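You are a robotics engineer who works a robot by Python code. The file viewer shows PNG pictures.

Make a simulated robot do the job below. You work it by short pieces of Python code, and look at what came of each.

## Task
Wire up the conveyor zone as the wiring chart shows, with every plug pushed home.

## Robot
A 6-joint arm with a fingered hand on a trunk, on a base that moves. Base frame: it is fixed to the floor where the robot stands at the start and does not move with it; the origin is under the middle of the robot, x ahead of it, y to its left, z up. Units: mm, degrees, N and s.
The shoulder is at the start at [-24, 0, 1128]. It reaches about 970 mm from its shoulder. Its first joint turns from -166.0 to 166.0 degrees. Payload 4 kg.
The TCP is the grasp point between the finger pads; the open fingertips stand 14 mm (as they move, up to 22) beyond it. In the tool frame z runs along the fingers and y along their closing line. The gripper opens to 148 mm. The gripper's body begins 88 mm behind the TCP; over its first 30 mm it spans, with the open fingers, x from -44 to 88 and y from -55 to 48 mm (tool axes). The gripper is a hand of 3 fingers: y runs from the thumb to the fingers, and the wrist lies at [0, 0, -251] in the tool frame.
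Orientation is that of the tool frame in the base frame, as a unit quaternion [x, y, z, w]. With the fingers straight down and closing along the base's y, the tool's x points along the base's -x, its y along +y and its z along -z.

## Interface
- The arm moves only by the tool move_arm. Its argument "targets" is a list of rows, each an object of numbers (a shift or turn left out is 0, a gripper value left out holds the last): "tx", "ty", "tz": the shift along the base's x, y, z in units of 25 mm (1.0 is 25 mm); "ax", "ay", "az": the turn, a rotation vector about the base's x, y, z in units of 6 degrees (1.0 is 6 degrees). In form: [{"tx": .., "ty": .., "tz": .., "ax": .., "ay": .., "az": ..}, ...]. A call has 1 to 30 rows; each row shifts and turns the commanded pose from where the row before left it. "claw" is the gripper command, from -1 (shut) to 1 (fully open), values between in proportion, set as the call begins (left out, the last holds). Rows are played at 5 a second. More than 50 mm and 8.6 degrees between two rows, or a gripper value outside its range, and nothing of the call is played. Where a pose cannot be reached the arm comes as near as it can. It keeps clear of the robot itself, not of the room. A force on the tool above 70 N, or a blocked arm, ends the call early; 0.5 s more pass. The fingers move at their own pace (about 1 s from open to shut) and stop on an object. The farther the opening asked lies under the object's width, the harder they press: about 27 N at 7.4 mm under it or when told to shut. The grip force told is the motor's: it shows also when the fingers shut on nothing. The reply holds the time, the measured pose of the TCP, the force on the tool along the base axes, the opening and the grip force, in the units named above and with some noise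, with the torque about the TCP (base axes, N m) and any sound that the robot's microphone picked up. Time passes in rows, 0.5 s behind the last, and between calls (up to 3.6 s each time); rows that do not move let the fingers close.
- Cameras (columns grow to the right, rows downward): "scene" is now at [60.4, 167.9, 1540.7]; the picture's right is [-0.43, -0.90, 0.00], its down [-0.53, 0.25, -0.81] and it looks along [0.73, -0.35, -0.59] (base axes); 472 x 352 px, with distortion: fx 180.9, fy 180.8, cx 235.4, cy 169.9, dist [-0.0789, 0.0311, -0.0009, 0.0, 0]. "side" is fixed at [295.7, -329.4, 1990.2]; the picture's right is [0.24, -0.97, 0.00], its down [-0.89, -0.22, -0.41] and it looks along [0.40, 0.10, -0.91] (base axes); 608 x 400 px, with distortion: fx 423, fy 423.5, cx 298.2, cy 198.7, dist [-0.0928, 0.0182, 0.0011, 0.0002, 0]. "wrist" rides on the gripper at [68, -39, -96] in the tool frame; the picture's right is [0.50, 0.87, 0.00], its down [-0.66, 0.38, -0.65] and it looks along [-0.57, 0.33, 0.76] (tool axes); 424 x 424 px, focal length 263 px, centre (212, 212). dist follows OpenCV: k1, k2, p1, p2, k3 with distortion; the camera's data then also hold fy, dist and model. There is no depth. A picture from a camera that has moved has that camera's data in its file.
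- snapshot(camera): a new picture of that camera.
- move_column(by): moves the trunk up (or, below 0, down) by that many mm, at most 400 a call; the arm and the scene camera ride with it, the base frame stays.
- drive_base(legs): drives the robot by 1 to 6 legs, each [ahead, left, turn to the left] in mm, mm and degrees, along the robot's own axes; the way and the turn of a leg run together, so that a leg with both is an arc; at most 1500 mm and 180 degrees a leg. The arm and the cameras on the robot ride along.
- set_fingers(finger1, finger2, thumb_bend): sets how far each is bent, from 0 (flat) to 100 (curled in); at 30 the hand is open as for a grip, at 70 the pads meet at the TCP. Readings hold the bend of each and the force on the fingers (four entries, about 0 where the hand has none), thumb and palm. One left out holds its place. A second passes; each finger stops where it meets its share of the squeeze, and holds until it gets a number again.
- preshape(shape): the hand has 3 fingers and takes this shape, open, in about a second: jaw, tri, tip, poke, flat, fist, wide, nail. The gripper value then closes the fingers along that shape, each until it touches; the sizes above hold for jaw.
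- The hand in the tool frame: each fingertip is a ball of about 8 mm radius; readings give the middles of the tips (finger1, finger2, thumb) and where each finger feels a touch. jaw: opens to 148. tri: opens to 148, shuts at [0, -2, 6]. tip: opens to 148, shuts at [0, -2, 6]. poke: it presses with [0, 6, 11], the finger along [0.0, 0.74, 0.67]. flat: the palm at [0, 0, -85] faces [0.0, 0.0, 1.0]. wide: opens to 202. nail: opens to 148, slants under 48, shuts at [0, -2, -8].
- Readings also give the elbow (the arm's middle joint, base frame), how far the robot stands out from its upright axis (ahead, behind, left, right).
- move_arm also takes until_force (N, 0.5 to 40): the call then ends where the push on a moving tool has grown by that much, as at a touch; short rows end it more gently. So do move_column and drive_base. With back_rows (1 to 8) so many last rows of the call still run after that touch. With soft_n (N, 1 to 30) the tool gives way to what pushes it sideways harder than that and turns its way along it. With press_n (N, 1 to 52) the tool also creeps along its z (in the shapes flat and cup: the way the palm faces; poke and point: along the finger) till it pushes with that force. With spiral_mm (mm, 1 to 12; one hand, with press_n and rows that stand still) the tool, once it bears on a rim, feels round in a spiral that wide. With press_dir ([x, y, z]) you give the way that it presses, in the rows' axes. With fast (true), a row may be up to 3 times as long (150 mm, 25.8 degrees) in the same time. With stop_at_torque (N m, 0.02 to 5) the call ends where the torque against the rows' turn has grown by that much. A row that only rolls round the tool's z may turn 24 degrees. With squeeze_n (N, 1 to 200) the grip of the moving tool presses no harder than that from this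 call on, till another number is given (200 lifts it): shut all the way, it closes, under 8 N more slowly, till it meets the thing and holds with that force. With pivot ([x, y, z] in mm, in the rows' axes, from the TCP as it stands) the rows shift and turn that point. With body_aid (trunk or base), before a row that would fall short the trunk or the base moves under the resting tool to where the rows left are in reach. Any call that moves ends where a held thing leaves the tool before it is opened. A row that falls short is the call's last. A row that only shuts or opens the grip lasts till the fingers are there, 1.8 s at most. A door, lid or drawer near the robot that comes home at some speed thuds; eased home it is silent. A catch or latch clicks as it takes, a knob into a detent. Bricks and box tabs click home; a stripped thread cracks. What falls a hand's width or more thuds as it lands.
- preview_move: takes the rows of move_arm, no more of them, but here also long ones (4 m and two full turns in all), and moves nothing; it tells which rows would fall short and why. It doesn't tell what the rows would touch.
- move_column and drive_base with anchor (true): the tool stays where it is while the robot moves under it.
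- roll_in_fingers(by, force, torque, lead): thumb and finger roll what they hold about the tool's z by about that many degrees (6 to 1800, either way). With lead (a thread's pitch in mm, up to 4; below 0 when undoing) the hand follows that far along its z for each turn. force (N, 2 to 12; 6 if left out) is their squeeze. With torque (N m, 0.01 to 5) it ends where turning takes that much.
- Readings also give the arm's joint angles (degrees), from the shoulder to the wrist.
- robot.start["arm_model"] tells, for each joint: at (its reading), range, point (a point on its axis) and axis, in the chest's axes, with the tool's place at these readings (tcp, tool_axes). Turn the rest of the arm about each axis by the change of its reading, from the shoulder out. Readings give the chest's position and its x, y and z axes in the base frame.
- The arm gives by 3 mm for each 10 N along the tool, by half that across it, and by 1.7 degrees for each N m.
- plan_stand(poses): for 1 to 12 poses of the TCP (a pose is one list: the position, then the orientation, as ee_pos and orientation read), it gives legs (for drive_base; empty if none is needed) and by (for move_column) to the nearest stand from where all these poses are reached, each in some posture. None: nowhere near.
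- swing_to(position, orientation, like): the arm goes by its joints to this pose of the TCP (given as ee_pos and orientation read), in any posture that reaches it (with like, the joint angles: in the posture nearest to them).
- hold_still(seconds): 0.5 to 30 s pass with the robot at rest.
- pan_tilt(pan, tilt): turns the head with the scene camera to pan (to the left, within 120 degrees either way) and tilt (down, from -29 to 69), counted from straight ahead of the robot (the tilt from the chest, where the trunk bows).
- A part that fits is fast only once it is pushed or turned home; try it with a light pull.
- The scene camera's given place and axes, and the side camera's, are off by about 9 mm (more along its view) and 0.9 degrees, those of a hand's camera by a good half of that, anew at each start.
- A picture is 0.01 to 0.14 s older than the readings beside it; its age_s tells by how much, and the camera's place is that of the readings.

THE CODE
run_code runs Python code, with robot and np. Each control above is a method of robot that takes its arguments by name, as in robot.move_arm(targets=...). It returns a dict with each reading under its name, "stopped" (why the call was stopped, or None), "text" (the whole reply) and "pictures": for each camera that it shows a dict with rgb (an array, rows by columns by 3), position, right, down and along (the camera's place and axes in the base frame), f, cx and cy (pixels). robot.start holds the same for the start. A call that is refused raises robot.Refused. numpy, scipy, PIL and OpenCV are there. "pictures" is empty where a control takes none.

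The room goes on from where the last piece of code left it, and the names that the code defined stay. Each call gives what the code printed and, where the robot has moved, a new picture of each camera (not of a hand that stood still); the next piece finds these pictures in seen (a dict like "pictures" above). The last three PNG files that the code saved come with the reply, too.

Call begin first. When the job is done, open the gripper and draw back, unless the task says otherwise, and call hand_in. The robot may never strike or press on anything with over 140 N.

Request:
begin()

```text
The code runs in /workdir/runs/start0.
time_s: 0.0
ee_pos: [105.1, -413.2, 1186.4]
orientation: [0.0, 1.0, 0.001, -0.001]
contact_force: [0.0, 0.4, 0.5]
torque: [0.01, -0.02, 0.01]
gripper_width: 148.0
gripper_force: 0.0
shape: jaw
bend: [30.0, 30.0, 30.0]
finger forces: [0.1, 0.0, 0.0, 0.0, 0.0, 0.0]
fingertips: [[70.8, 41.4, 6.0], [-70.8, 41.2, 6.4], [0.3, -81.5, 6.2]]
joint angles: [78.0, 5.9, 0.0, 97.6, 7.6, 75.1, -169.9]
elbow: [39.0, -74.5, 1490.7]
trunk travel left (down, up): [-277.0, 40.0]
robot x, y, heading: [3.3, 3.9, -0.1]
stands out: [260.0, 276.0, 362.0, 503.0]
chest position: [-52.9, 0.0, 1131.3]
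chest axes: [[0.9915, 0.0, -0.1302], [0.0, 1.0, 0.0], [0.1302, 0.0, 0.9915]]
head pan, tilt: [-25.5, 36.2]
at 0 s; pictures: scene, wrist, side
```

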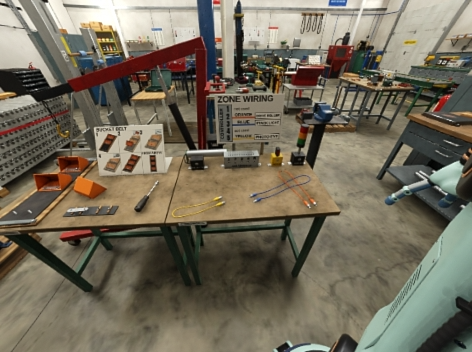

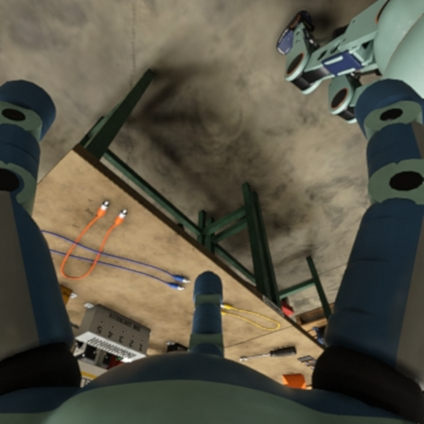

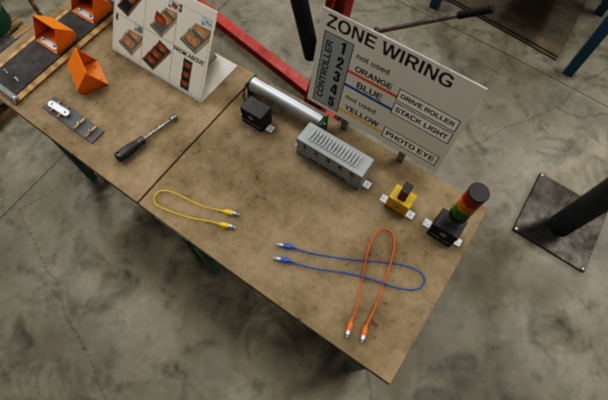

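```python
import numpy as np, cv2, json
from PIL import Image
s=robot.start
for k,v in s.items():
    if k not in('pictures','text'): print(k,v)
for c,p in s['pictures'].items():
    print(c,{k:(v if k!='rgb' else v.shape) for k,v in p.items()})
def crop(p,box,sc,name):
    im=Image.fromarray(p['rgb']).crop(box); im=im.resize((int(im.width*sc),int(im.height*sc)),Image.LANCZOS); im.save(name)
crop(s['pictures']['side'],(220,0,520,270),4,'a.png')
crop(s['pictures']['scene'],(160,80,350,240),6,'b.png')
crop(s['pictures']['side'],(140,170,440,360),4,'c.png')
```

```text
stopped None
time_s 0.0
ee_pos [105.1, -413.2, 1186.4]
orientation [0.0, 1.0, 0.001, -0.001]
contact_force [0.0, 0.4, 0.5]
torque [0.01, -0.02, 0.01]
gripper_width 148.0
gripper_force 0.0
shape jaw
bend [30.0, 30.0, 30.0]
finger forces [0.1, 0.0, 0.0, 0.0, 0.0, 0.0]
fingertips [[70.8, 41.4, 6.0], [-70.8, 41.2, 6.4], [0.3, -81.5, 6.2]]
joint angles [78.0, 5.9, 0.0, 97.6, 7.6, 75.1, -169.9]
elbow [39.0, -74.5, 1490.7]
trunk travel left (down, up) [-277.0, 40.0]
robot x, y, heading [3.3, 3.9, -0.1]
stands out [260.0, 276.0, 362.0, 503.0]
chest position [-52.9, 0.0, 1131.3]
chest axes [[0.9915, 0.0, -0.1302], [0.0, 1.0, 0.0], [0.1302, 0.0, 0.9915]]
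head pan, tilt [-25.5, 36.2]
arm_model {'at': [78.04, 5.89, 0.0, 97.56, 7.59, 75.1, -169.9], 'range': [[-164.0, 164.0], [-84.0, 118.0], [0.0, 0.0], [2.0, 147.0], [-164.0, 164.0], [-115.0, 115.0], [-172.0, 172.0]], 'point': [[30.0, 0.0, -167.5], [30.0, 0.0, 0.0], [32.4, -11.3, 111.7], [45.8, -74.6, 368.5], [69.9, -188.5, 379.8], [117.3, -412.1, 325.1], [126.5, -412.1, 255.7]], 'axis': [[0.0, 0.0, -1.0], [0.9783, 0.2073, 0.0], [0.0, 0.0, 0.0], [0.9783, 0.2073, 0.0], [0.2016, -0.9514, -0.2327], [0.9761, 0.1754, 0.1284], [0.1305, -0.0001, -0.9915]], 'slides': [False, False, False, False, False, False, False], 'tcp': [150.0, -412.1, 76.5], 'tool_axes': [[-0.9915, -0.0001, -0.1305], [-0.0001, 1.0, -0.0001], [0.1305, -0.0001, -0.9915]]}
scene {'position': array([  60.4,  167.9, 1540.7]), 'right': array([-0.4308, -0.9024,  0.    ]), 'down': array([-0.5325,  0.2542, -0.8074]), 'along': array([ 0.7286, -0.3478, -0.5901]), 'f': 180.9, 'cx': 235.4, 'cy': 169.9, 'fy': 180.8, 'dist': array([-0.0789,  0.0311, -0.0009,  0.    ,  0.    ]), 'model': 'radial', 'age_s': 0.128, 'rgb': (352, 472, 3)}
wrist {'position': array([  37.4, -452.2, 1283.2]), 'right': array([-5.006e-01,  8.657e-01, -3.000e-04]), 'down': array([0.6551, 0.3791, 0.6536]), 'along': array([ 0.5659,  0.327 , -0.7569]), 'f': 262.6, 'cx': 212.0, 'cy': 212.0, 'age_s': 0.099, 'rgb': (424, 424, 3)}
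side {'position': array([ 295.7, -329.4, 1990.2]), 'right': array([ 0.2375, -0.9714,  0.    ]), 'down': array([-0.8868, -0.2168, -0.4081]), 'along': array([ 0.3964,  0.0969, -0.9129]), 'f': 423.0, 'cx': 298.2, 'cy': 198.7, 'fy': 423.5, 'dist': array([-0.0928,  0.0182,  0.0011,  0.0002,  0.    ]), 'model': 'radial', 'age_s': 0.126, 'rgb': (400, 608, 3)}
at 0 s; pictures: a.png, b.png, c.png
```

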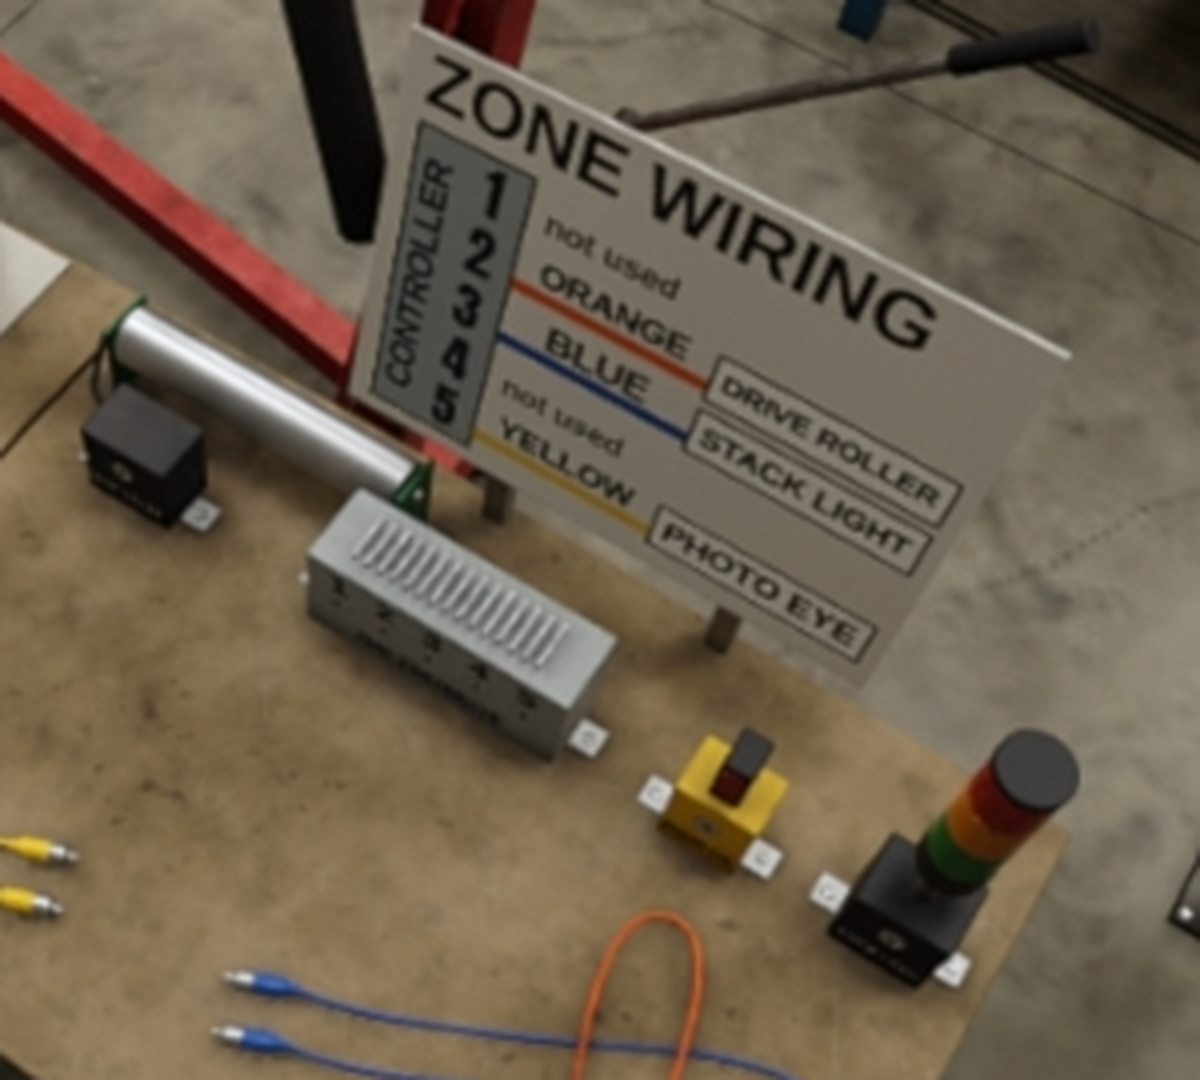

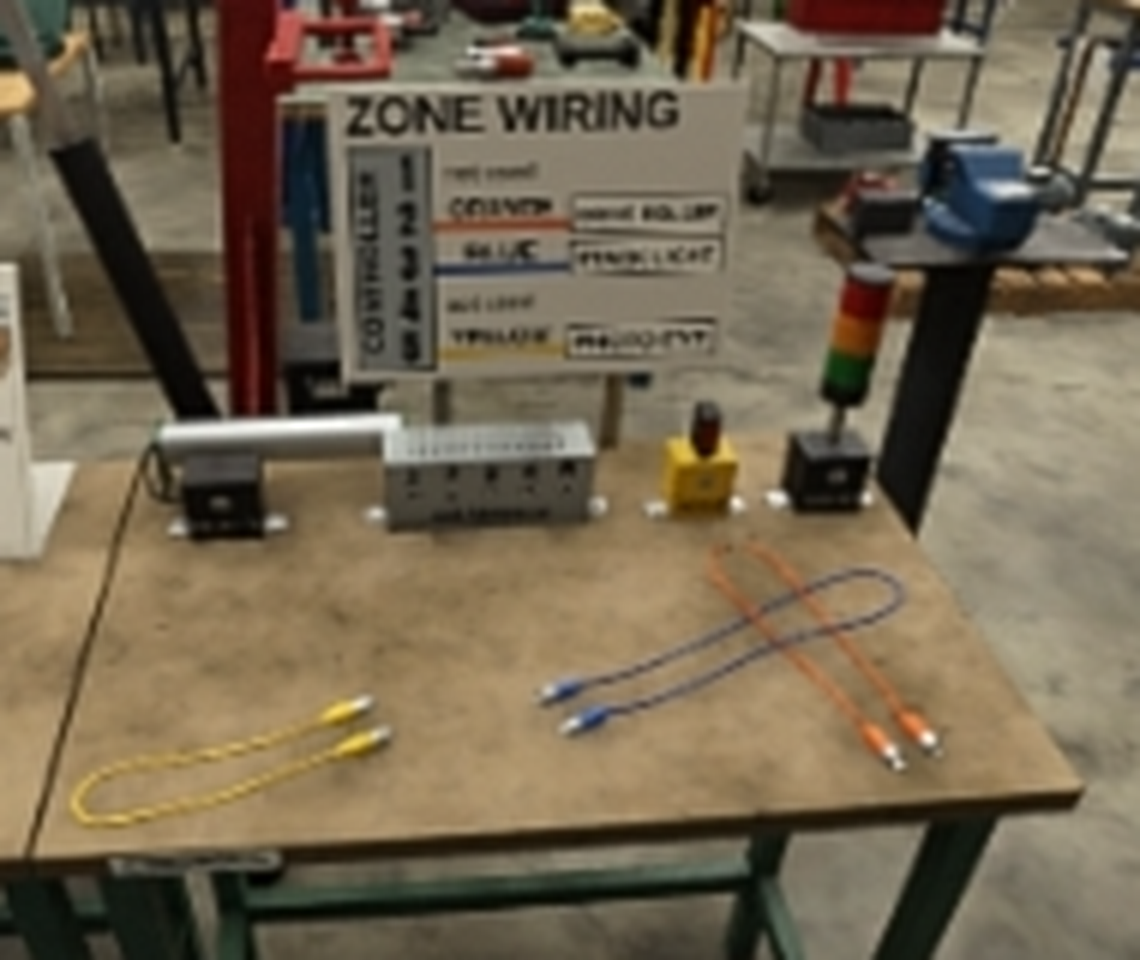

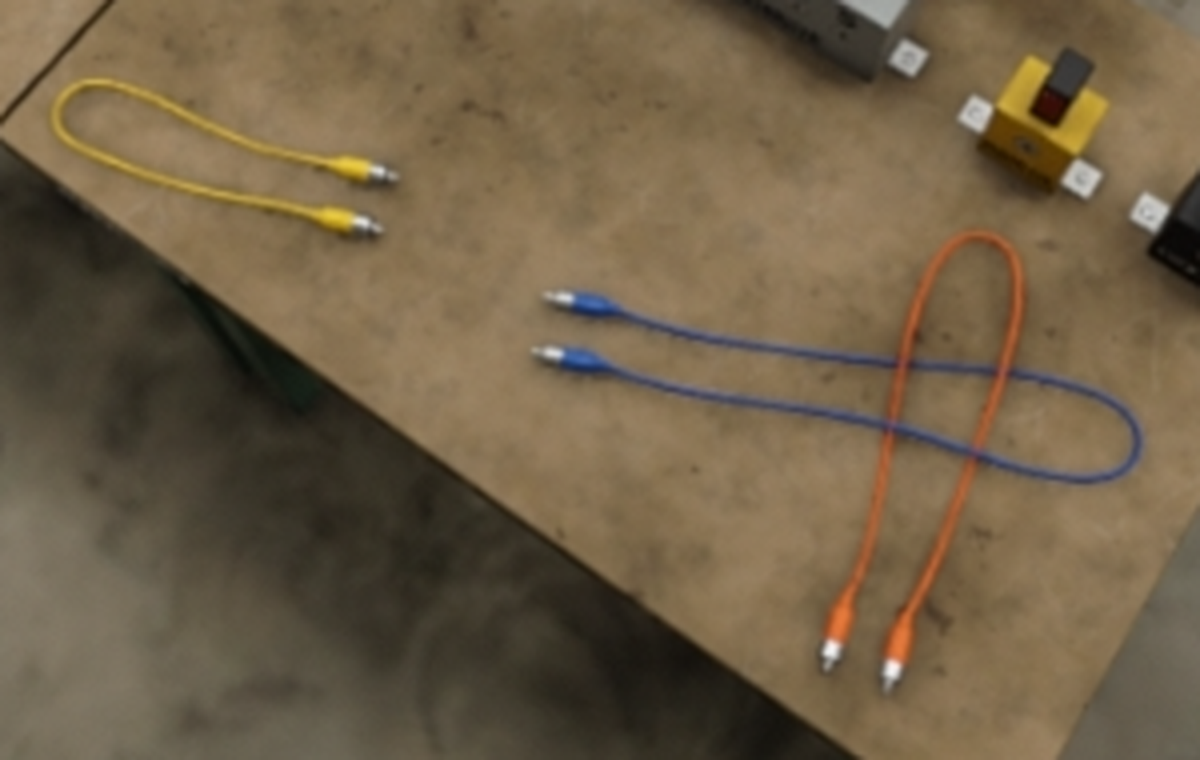

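```python
from scipy.spatial.transform import Rotation as Rot
np.set_printoptions(precision=1,suppress=True,linewidth=150)
def ray(p,uv):
    K=np.array([[p['f'],0,p['cx']],[0,p.get('fy',p['f']),p['cy']],[0,0,1.]])
    d=np.array(p.get('dist',np.zeros(5)),float)
    n=cv2.undistortPointsIter(np.array([[uv]],float),K,d,None,None,(3,100,1e-9))[0,0]
    v=n[0]*np.array(p['right'])+n[1]*np.array(p['down'])+np.array(p['along'])
    return np.array(p['position'],float),v/np.linalg.norm(v)
def proj(p,X):
    X=np.atleast_2d(X)-p['position']
    c=np.stack([X@p['right'],X@p['down'],X@p['along']],1)
    K=np.array([[p['f'],0,p['cx']],[0,p.get('fy',p['f']),p['cy']],[0,0,1.]])
    d=np.array(p.get('dist',np.zeros(5)),float)
    return cv2.projectPoints(c.astype(float),np.zeros(3),np.zeros(3),K,d)[0][:,0].squeeze()
def onz(p,uv,z):
    o,d=ray(p,uv); return o+d*(z-o[2])/d[2]
def tri(obs):
    A=np.zeros((3,3));b=np.zeros(3);rs=[]
    for p,uv in obs:
        o,d=ray(p,uv);M=np.eye(3)-np.outer(d,d);A+=M;b+=M@o;rs.append((o,M))
    X=np.linalg.solve(A,b)
    return X,np.array([np.linalg.norm(M@(X-o)) for o,M in rs])
S0=s['pictures']['side'];C0=s['pictures']['scene'];W0=s['pictures']['wrist']
def sa(u,v): return (220+u/4-.5,v/4-.5)
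def sb(u,v): return (160+u/6-.5,80+v/6-.5)
def sc_(u,v): return (140+u/4-.5,170+v/4-.5)
pts={'y1':(sc_(352,168),sb(340,712)),'y2':(sc_(337,220),sb(355,744)),'b1':(sc_(592,304),sb(568,689)),'b2':(sc_(580,358),sb(592,717)),
'o1':(sc_(838,622),sb(878,742)),'o2':(sc_(898,640),sb(913,724)),'corner':((388,382),sb(1082,790)),
'drive':(sa(122,470),sb(220,503)),'eye':(sa(707,826),sb(707,483)),'stack':(sa(892,938),sb(831,477)),'p1':(sa(337,604),sb(413,495)),'p5':(sa(524,716),sb(567,489)),
'ctlTL':(sa(308,555),sb(385,462)),'ctlTR':(sa(568,708),sb(594,452)),'lighttop':(sa(1035,768),sb(870,272))}
for k,(a,b) in pts.items(): print(k,*tri([(S0,a),(C0,b)]))
```

```text
y1 [690.3 -26.2 885.9] [1.4 1.4]
y2 [652.4 -26.  882.6] [2.6 2.6]
b1 [ 634.7 -215.8  882.5] [1.3 1.3]
b2 [ 596.2 -217.2  882.4] [1.6 1.6]
o1 [ 468.2 -420.4  878.3] [2.7 2.7]
o2 [ 466.6 -458.7  882.8] [4.2 4.2]
corner [ 356.6 -542.5  869.5] [3.4 3.4]
drive [988.6  -9.1 922.5] [0.1 0.1]
eye [ 805.3 -482.8  920.4] [2.4 2.4]
stack [ 758.6 -616.9  916.4] [6. 6.]
p1 [ 914.5 -193.7  922.4] [2.1 2.1]
p5 [ 858.2 -343.5  920.7] [2.3 2.3]
ctlTL [ 925.9 -169.1  962.3] [2.3 2.3]
ctlTR [ 851.4 -370.1  961.6] [3.9 3.9]
lighttop [ 783.4 -628.6 1137.6] [3.5 3.5]
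at 0 s; pictures: none, as the robot has not moved
```

```python
for uv in [(388,382),sc_(860,758),sc_(400,428),sc_(0,133),(20,104)]:
    print(onz(S0,uv,875))
for uv in [sb(1082,790),sb(560,826),sb(30,858)]:
    print(onz(C0,uv,875))
H=np.radians(-20.7)
N=np.array([np.cos(H),np.sin(H),0]);T=np.array([-np.sin(H),np.cos(H),0]);Z=np.array([0,0,1.])
def W(n,t,z): return n*N+t*T+z*Z
def NT(X): return np.array([X@N,X@T,X[2]])
def ori(yaw=0,pitch=0,roll=0):
    # yaw: heading of tool -x relative to N; pitch: fingers lean forward (body back)
    R0=np.array([[-1,0,0],[0,1,0],[0,0,-1.]]).T
    return Rot.from_euler('z',H+np.radians(yaw))*Rot.from_euler('x',roll,degrees=True)*Rot.from_euler('y',-pitch,degrees=True)*Rot.from_matrix(R0)
print(ori(0,20).as_matrix().round(2).tolist())
def pose(p,R): return list(map(float,p))+list(map(float,R.as_quat()))
for t in (341,60,-166,-308):
  for pit in (0,25):
    r=robot.plan_stand(poses=[pose(W(890,t,920),ori(0,pit)),pose(W(820,t,980),ori(0,pit))]); print(t,pit,r['text'] if r else r)
```

```text
[ 353.1 -542.9  875. ]
[ 387.7 -451.8  875. ]
[ 521.  -112.3  875. ]
[657.8 235.2 875. ]
[897.6 785.3 875. ]
[ 357.2 -535.2  875. ]
[ 513.8 -137.7  875. ]
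[656.4 238.4 875. ]
[[-0.88, 0.35, 0.32], [0.33, 0.94, -0.12], [-0.34, 0.0, -0.94]]
341 0 legs: [[450.0, 0.0, 0.0]]
by: 0.0
341 25 legs: [[300.0, 0.0, 0.0]]
by: 0.0
60 0 legs: [[375.0, 0.0, 0.0]]
by: 0.0
60 25 legs: [[225.0, -75.0, 0.0]]
by: 0.0
-166 0 legs: [[300.0, -225.0, 0.0]]
by: 0.0
-166 25 legs: [[225.0, -150.0, 0.0]]
by: 0.0
-308 0 legs: [[300.0, -225.0, 0.0]]
by: 0.0
-308 25 legs: [[225.0, -225.0, 0.0]]
by: 0.0
at 0 s; pictures: scene, wrist, side
```

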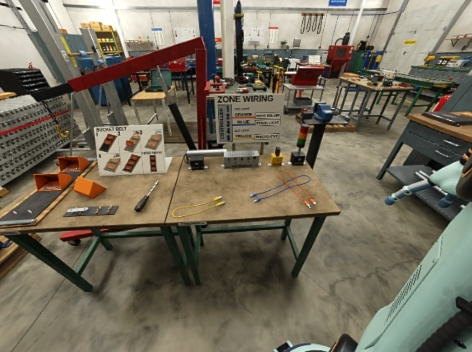

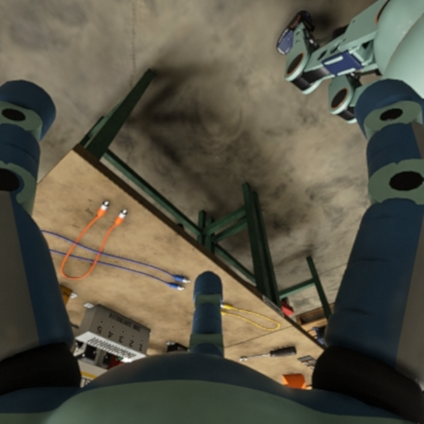

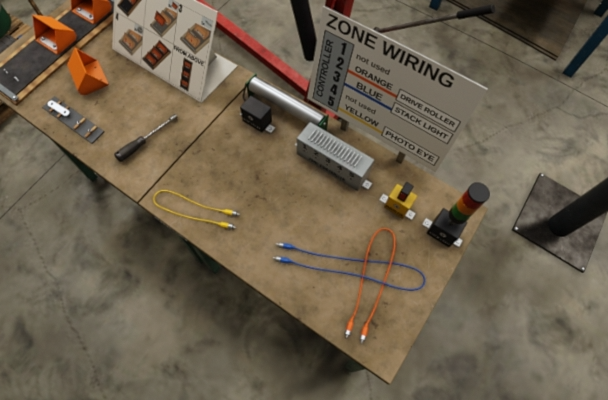

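```python
H=np.radians(-21.3)
N=np.array([np.cos(H),np.sin(H),0]);T=np.array([-np.sin(H),np.cos(H),0])
r=robot.drive_base(legs=[[0,0,-21.2],[190,0,0]])
print(r['text'])
```

```text
time_s: 3.0
ee_pos: [125.4, -488.9, 1188.0]
orientation: [0.182, 0.983, 0.0, 0.0]
contact_force: [0.4, -0.5, -0.3]
torque: [0.03, -0.04, 0.0]
gripper_width: 148.0
gripper_force: 0.2
shape: jaw
bend: [30.0, 30.0, 30.0]
finger forces: [0.1, 0.1, 0.0, 0.1, 0.1, 0.0]
fingertips: [[70.8, 41.4, 6.0], [-70.8, 41.2, 6.4], [0.3, -81.5, 6.2]]
joint angles: [78.0, 5.9, 0.0, 97.5, 7.6, 75.1, -169.9]
elbow: [187.6, -150.5, 1491.2]
trunk travel left (down, up): [-277.0, 40.0]
robot x, y, heading: [171.6, -68.1, -20.7]
stands out: [260.0, 276.0, 362.0, 503.0]
chest position: [123.7, -47.2, 1131.4]
chest axes: [[0.9263, -0.3535, -0.1308], [0.3565, 0.9343, 0.0], [0.1222, -0.0466, 0.9914]]
head pan, tilt: [-25.5, 36.2]
at 3 s; pictures: scene, wrist, side
```

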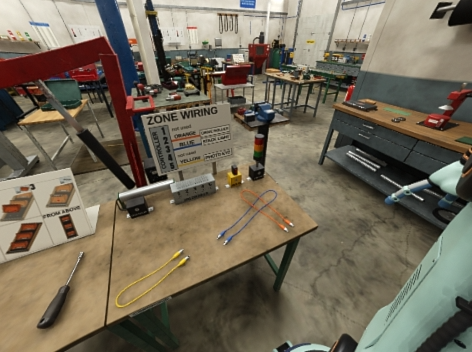

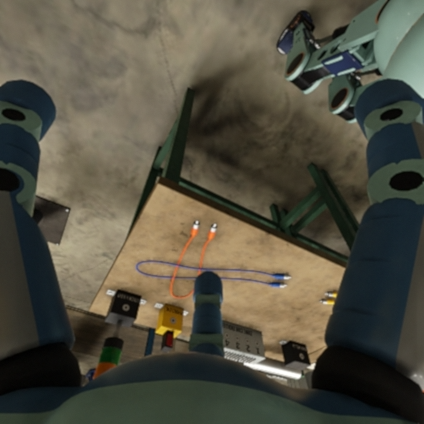

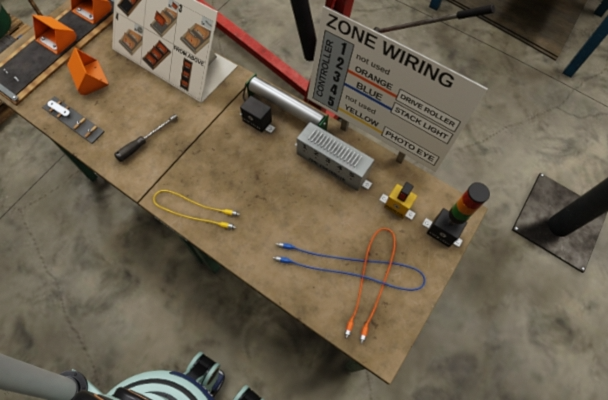

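```python
last=r
def upd(r):
    global last; last=r; return r
def cur(): return np.array(last['ee_pos'],float),Rot.from_quat(last['orientation'])
def ypr(R):
    R0=Rot.from_matrix(np.diag([-1,1,-1.]))
    e=(Rot.from_euler('z',-H)*R*R0.inv()).as_euler('ZXY',degrees=True)
    return np.array([e[0],-e[2],e[1]])
def st(r=None):
    r=r or last
    p=np.array(r['ee_pos']);R=Rot.from_quat(r['orientation'])
    print('t',r['time_s'],'ntz',NT(p),'ypr',ypr(R),'F',NT(np.array(r['contact_force'])),'Tq',np.round(NT(np.array(r['torque']))*1000),'w',r['gripper_width'],'gf',r['gripper_force'],'stop',r['stopped'],{k:v for k,v in r.items() if 'sound' in k or 'hear' in k or 'touch' in k})
def mkrows(dp,drv,step=40,astep=7.5,nmin=1):
    n=int(max(nmin,np.ceil(np.linalg.norm(dp)/step),np.ceil(np.linalg.norm(drv)/astep)))
    a=np.array(dp)/n/25;b=np.array(drv)/n/6
    return [dict(tx=float(a[0]),ty=float(a[1]),tz=float(a[2]),ax=float(b[0]),ay=float(b[1]),az=float(b[2])) for _ in range(n)]
def rowsto(p,R=None,step=40,astep=7.5):
    p0,R0=cur()
    drv=np.zeros(3) if R is None else (R*R0.inv()).as_rotvec(degrees=True)
    return mkrows(p-p0,drv,step,astep)
def goto(p,R=None,step=40,astep=7.5,q=False,**kw):
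    rows=rowsto(p,R,step,astep)
    while rows:
        r=upd(robot.move_arm(targets=rows[:30],**kw));rows=rows[30:]
        if r['stopped']:break
    if not q or r['stopped']: st()
    return r
def rel(n=0,t=0,z=0,step=20,rv=(0,0,0),astep=7.5,q=False,extra=0,**kw):
    r=upd(robot.move_arm(targets=mkrows(W(n,t,z),rv,step,astep)+[dict(tx=0.)]*extra,**kw))
    if not q or r['stopped']: st()
    return r
def prev(p,R=None):
    print(robot.preview_move(targets=rowsto(p,R,100,20))['text'])
def snap(c):
    r=robot.snapshot(camera=c); return r['pictures'][c]
def virt(p,X,fov,size=800,up=Z):
    # virtual upright pinhole camera at p's place that looks at X
    a=X-p['position'];a/=np.linalg.norm(a);rt=np.cross(a,up);rt/=np.linalg.norm(rt);dn=np.cross(a,rt)
    f=size/2/np.tan(np.radians(fov/2))
    u,v=np.meshgrid(np.arange(size),np.arange(size))
    P=p['position']+100*(a+((u-size/2)/f)[...,None]*rt+((v-size/2)/f)[...,None]*dn)
    m=proj(p,P.reshape(-1,3)).reshape(size,size,2).astype(np.float32)
    rgb=cv2.remap(p['rgb'],m[...,0],m[...,1],cv2.INTER_CUBIC)
    return dict(rgb=rgb,position=np.array(p['position']),right=rt,down=dn,along=a,f=f,cx=size/2,cy=size/2)
def save(p,name,gamma=1):
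    a=p['rgb'] if isinstance(p,dict) else p
    if gamma!=1:a=(255*(a/255.)**gamma).astype(np.uint8)
    Image.fromarray(a).save(name)
prev(W(600,-120,1080),ori(0,0))
goto(W(600,-120,1080),ori(0,0))
upd(robot.pan_tilt(pan=-10,tilt=45))
print(last['text'])
```

```text
every row is in reach
fingertips at the last pose, as now bent (base frame): [[463.0, -266.0, 1074.0], [595.0, -317.0, 1074.0], [485.0, -406.0, 1074.0]]
t 5.8 ntz [ 600.2 -122.  1079.9] ypr [ 0.3 -0.   0. ] F [-0.2 -1.2  0.5] Tq [  7. -19. -20.] w 148.0 gf 0.1 stop None {}
time_s: 7.0
ee_pos: [515.3, -331.8, 1079.8]
orientation: [0.186, 0.983, 0.0, 0.001]
contact_force: [-0.2, 0.2, -0.4]
torque: [-0.03, 0.01, 0.03]
gripper_width: 148.0
gripper_force: 0.0
shape: jaw
bend: [30.0, 30.0, 30.0]
finger forces: [0.0, 0.1, 0.0, 0.1, 0.0, 0.0]
fingertips: [[70.8, 41.4, 6.0], [-70.8, 41.2, 6.4], [0.3, -81.5, 6.2]]
joint angles: [17.1, 8.8, 0.0, 105.3, 2.5, 58.8, -107.7]
elbow: [269.1, -132.1, 1477.9]
trunk travel left (down, up): [-277.0, 40.0]
robot x, y, heading: [172.0, -68.3, -20.7]
stands out: [496.0, 276.0, 347.0, 260.0]
chest position: [122.8, -48.2, 1131.4]
chest axes: [[0.9263, -0.3535, -0.1302], [0.3565, 0.9343, 0.0], [0.1216, -0.0464, 0.9915]]
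head pan, tilt: [-9.9, 45.1]
at 7 s; pictures: scene, wrist, side
```

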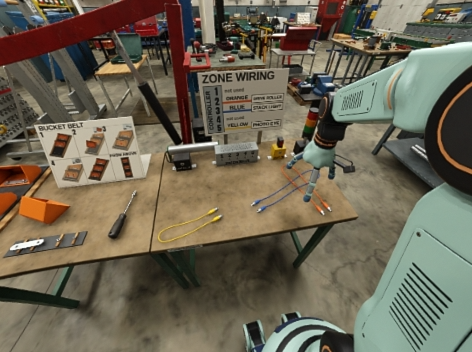

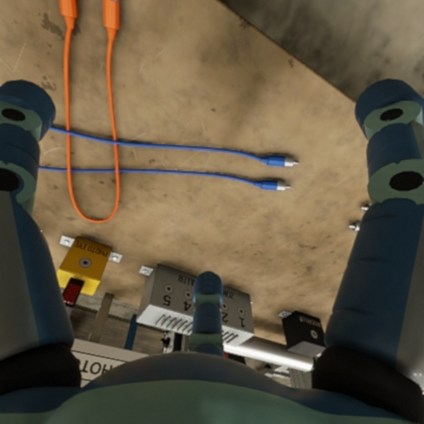

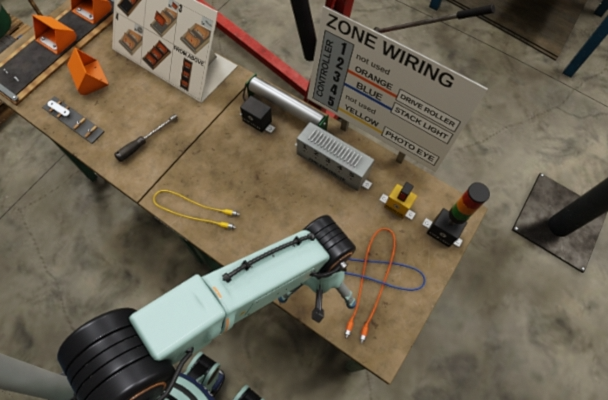

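```python
for sh in ('tip','nail','jaw'):
    upd(robot.preshape(shape=sh))
    for c in (-0.3,-0.6,-0.8,-1):
        r=upd(robot.move_arm(targets=[dict(tx=0.)]*3,claw=c))
        print(sh,c,r['gripper_width'],r['bend'],r['fingertips'])
    if sh=='nail':
        a=snap('scene');b=snap('wrist');save(b,'a.png')
        crop(a,(270,110,370,220),8,'b.png')
r=upd(robot.move_arm(targets=[dict(tx=0.)]*3,claw=-0.75))
a=snap('scene');crop(a,(270,110,370,220),8,'c.png')
```

```text
tip -0.3 51.1 [56.0, 56.0, 56.0] [[28.8, 17.0, 6.0], [-28.5, 17.1, 6.2], [-0.2, -34.3, 6.4]]
tip -0.6 30.8 [62.0, 62.0, 62.0] [[18.9, 11.6, 4.5], [-18.8, 11.3, 5.1], [0.1, -21.7, 6.1]]
tip -0.8 15.2 [66.0, 66.0, 66.0] [[13.4, 7.8, 6.7], [-12.6, 8.5, 6.3], [-0.4, -14.6, 5.7]]
tip -1 0.0 [71.0, 71.0, 70.0] [[5.5, 4.2, 5.6], [-5.3, 4.1, 4.9], [0.0, -4.2, 4.9]]
nail -0.3 51.0 [59.0, 59.0, 48.0] [[29.2, 16.6, -5.7], [-28.3, 16.6, -5.8], [0.2, -34.2, -4.4]]
nail -0.6 28.0 [67.0, 67.0, 55.0] [[18.7, 11.2, -7.1], [-19.3, 11.6, -8.0], [-0.2, -23.1, -8.0]]
nail -0.8 14.8 [72.0, 71.0, 59.0] [[13.2, 9.1, -9.5], [-13.5, 8.4, -7.8], [-0.1, -15.5, -8.3]]
nail -1 0.0 [75.0, 75.0, 84.0] [[4.2, 3.1, -7.3], [-4.8, 2.8, -8.0], [0.4, -5.3, -9.0]]
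jaw -0.3 51.1 [56.0, 56.0, 56.0] [[29.1, 17.5, 5.8], [-29.1, 15.8, 5.6], [-0.3, -33.8, 5.8]]
jaw -0.6 28.7 [62.0, 62.0, 62.0] [[20.9, 10.9, 5.9], [-20.4, 10.9, 6.0], [-0.2, -21.7, 6.3]]
jaw -0.8 14.7 [67.0, 67.0, 66.0] [[12.5, 7.1, 5.4], [-12.2, 6.8, 5.0], [0.6, -14.4, 6.9]]
jaw -1 0.1 [71.0, 71.0, 70.0] [[5.0, 3.7, 5.7], [-4.6, 3.5, 5.8], [-0.6, -5.5, 6.1]]
at 32 s; pictures: scene, wrist, side, a.png, b.png, c.png
```

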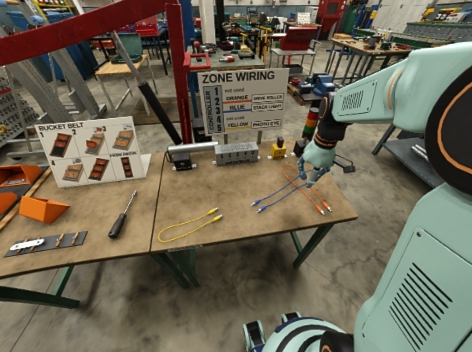

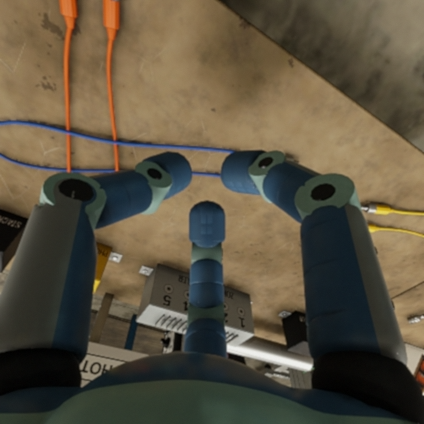

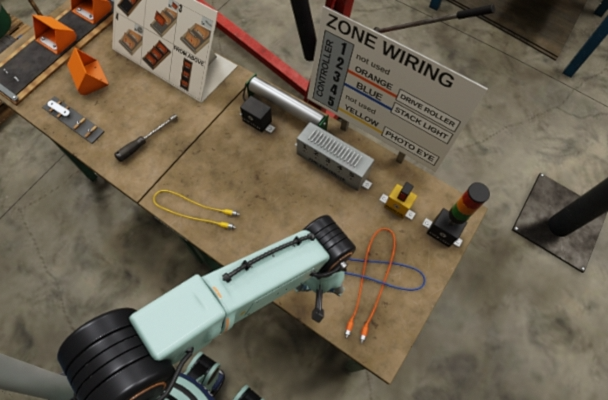

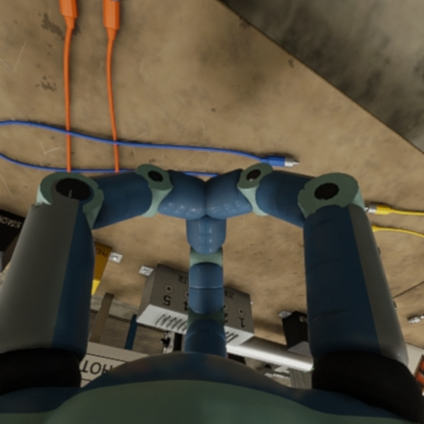

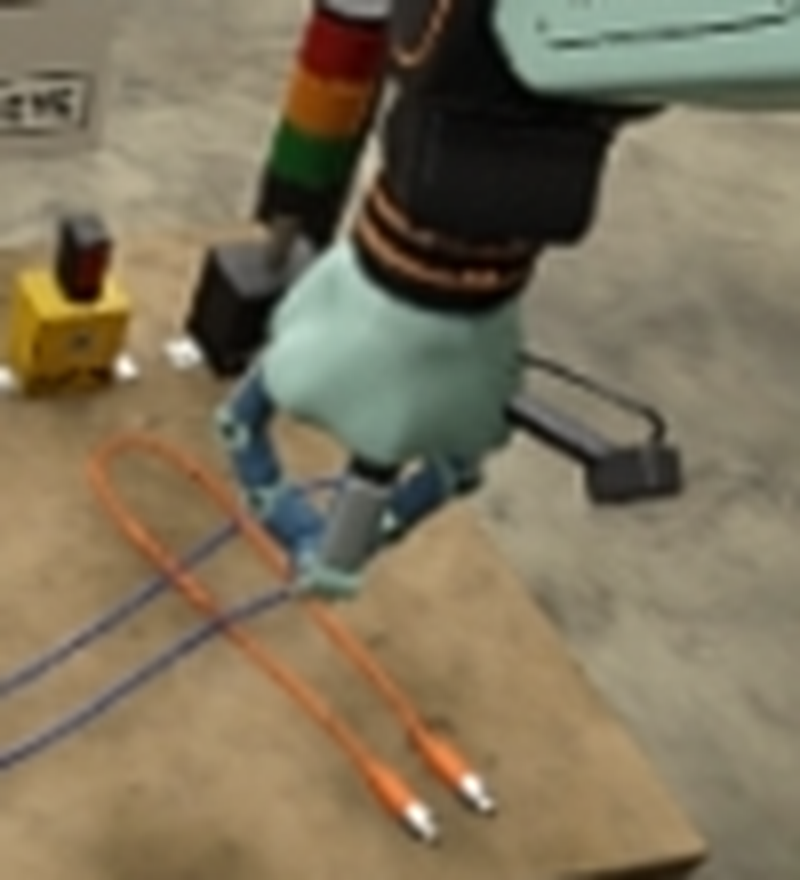

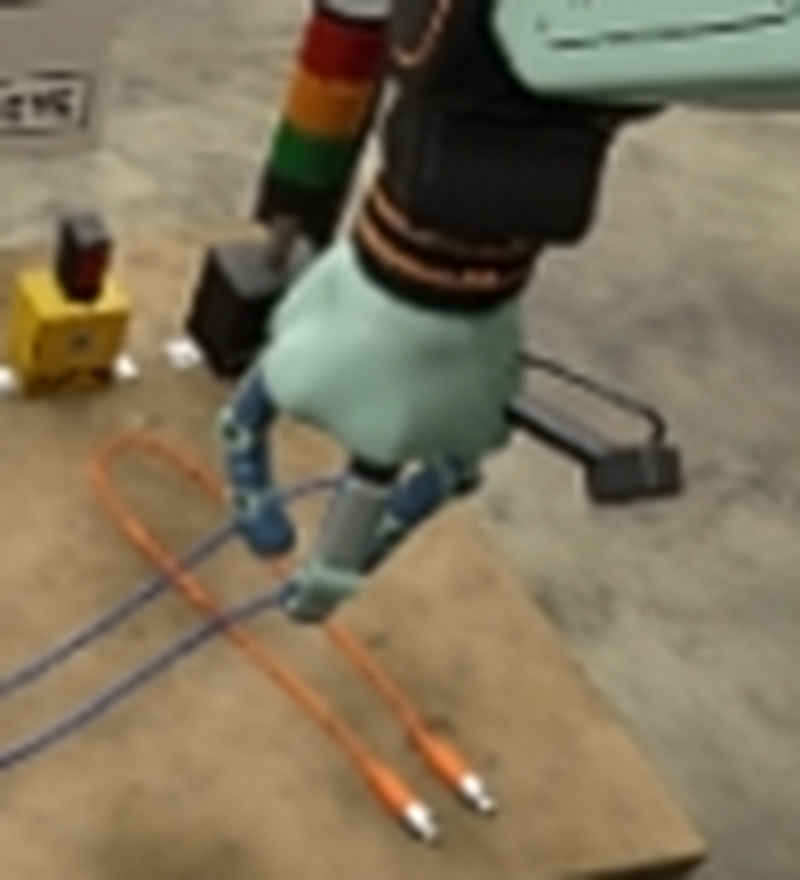

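```python
Wj=seen['wrist']
def toolcam(p,r=None):
    r=r or last
    P=np.array(r['ee_pos']);R=Rot.from_quat(r['orientation']).inv()
    q=dict(p);q['position']=R.apply(p['position']-P)
    for k in('right','down','along'):q[k]=R.apply(p[k])
    return q
tc=toolcam(Wj);print(tc['position'],[np.round(tc[k],3).tolist() for k in('right','down','along')])
def onplane(p,uv,P0,nn):
    o,d=ray(p,uv);return o+d*((P0-o)@nn)/(d@nn)
for uv in[(323,192),(265,161),(240,172),(345,350)]:
    a=np.radians(30);nn=np.array([-np.sin(a),np.cos(a),0])
    for off in(0,-8):
        X=onplane(tc,uv,nn*off,nn);print(uv,off,X,'r',X@np.array([np.cos(a),np.sin(a),0]))
views=[]
goto(W(610,-235,960),ori(0,0),claw=1)
p=snap('wrist');views.append(p);save(virt(p,W(590,-245,882),50,up=N),'a.png')
goto(W(745,-215,950),ori(0,0))
p=snap('wrist');views.append(p);save(virt(p,W(750,-205,882),60,up=N),'b.png')
```

```text
[ 68.3 -40.1 -97.7] [[0.501, 0.866, 0.001], [-0.657, 0.381, -0.651], [-0.564, 0.325, 0.759]]
(323, 192) 0 [ 39.6  22.8 -20.9] r 45.698534571391285
(323, 192) -8 [ 42.9  15.5 -29.9] r 44.9335662237767
(265, 161) 0 [25.3 14.6 15.8] r 29.197429836281753
(265, 161) -8 [30.3  8.2  2.6] r 30.350145577225025
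(240, 172) 0 [13.6  7.9 16.6] r 15.717830571484381
(240, 172) -8 [20.   2.3  3.3] r 18.437084640933463
(345, 350) 0 [ 29.5  17.  -73. ] r 34.032299803942415
(345, 350) -8 [ 34.   10.4 -75.9] r 34.62312872845324
t 33.3 ntz [ 608.8 -234.7  959.6] ypr [-0.1 -0.   0.1] F [ 0.8  0.2 -0.7] Tq [ -7.  19. -20.] w 148.0 gf 0.0 stop None {}
t 34.7 ntz [ 744.1 -212.3  950.2] ypr [ 0.3 -0.1 -0. ] F [ 0.2 -0.3  0.1] Tq [ 26. -11.   0.] w 147.9 gf 0.0 stop None {}
at 35 s; pictures: scene, wrist, side, a.png, b.png
```

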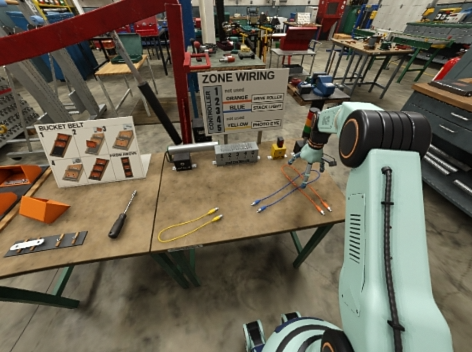

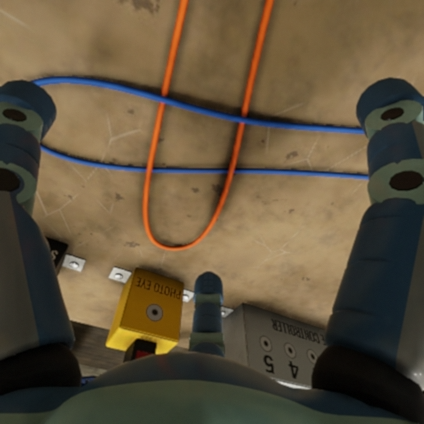

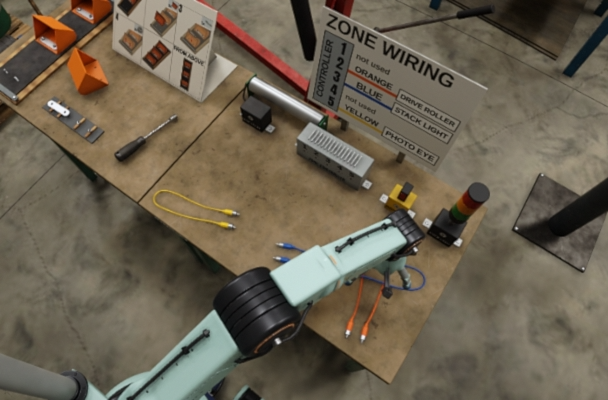

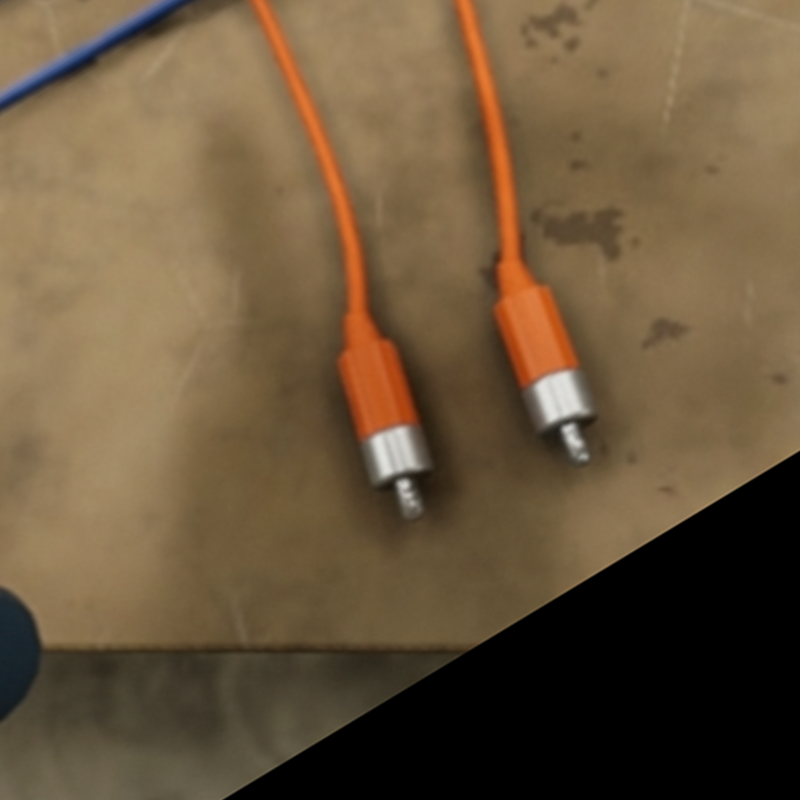

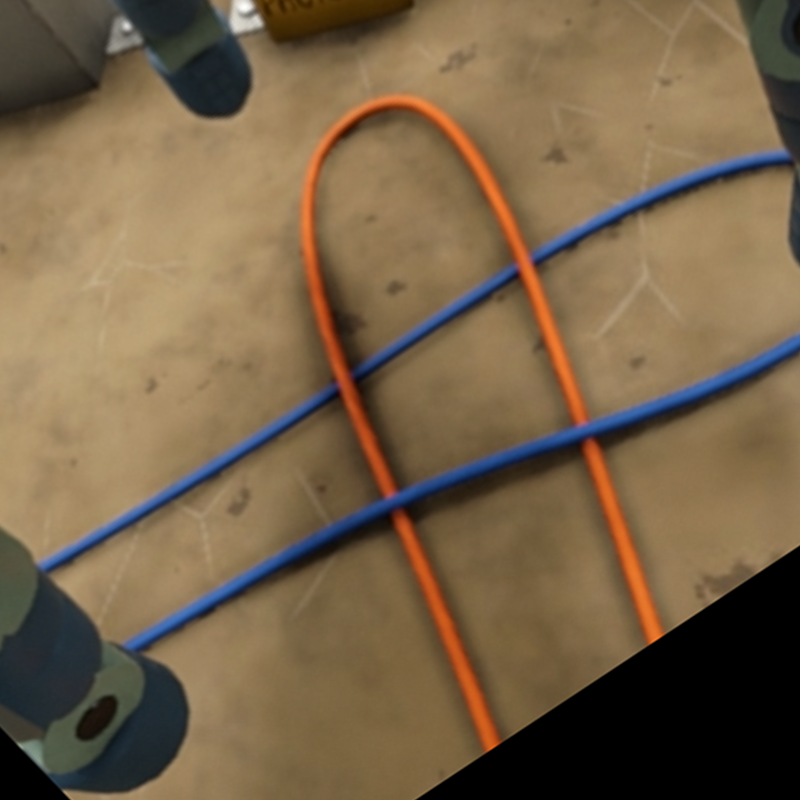

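```python
goto(W(760,-200,1000),ori(0,15))
goto(W(810,-290,965),ori(0,25))
p=snap('wrist');views.append(p);save(virt(p,W(925,-305,930),60),'a.png',0.7)
goto(W(820,-150,965),ori(0,25))
p=snap('wrist');views.append(p);save(virt(p,W(925,-165,930),60),'b.png',0.8)
goto(W(820,70,965),ori(0,25))
p=snap('wrist');views.append(p);save(virt(p,W(925,55,930),70),'c.png',0.8)
```

```text
t 35.8 ntz [ 760.9 -201.3 1000.9] ypr [-0.  15.1 -0.4] F [ 0.2  0.4 -0.4] Tq [-15. -17. -10.] w 147.9 gf 0.0 stop None {}
t 36.9 ntz [ 810.6 -292.8  965.2] ypr [ 0.  24.7  0.3] F [-0.2  0.2  0.6] Tq [ 40. -49. -10.] w 147.9 gf 0.2 stop None {}
t 38.1 ntz [ 820.  -145.7  964.6] ypr [-0.1 25.4 -0.1] F [-0.7 -0.1 -0.5] Tq [ -4.   9. -30.] w 147.9 gf 0.1 stop None {}
t 39.7 ntz [818.9  70.9 963.4] ypr [ 0.3 25.1 -0.2] F [ 0.1  0.5 -1.6] Tq [-15. -17.  10.] w 147.9 gf 0.1 stop None {}
at 40 s; pictures: scene, wrist, side, a.png, b.png, c.png
```

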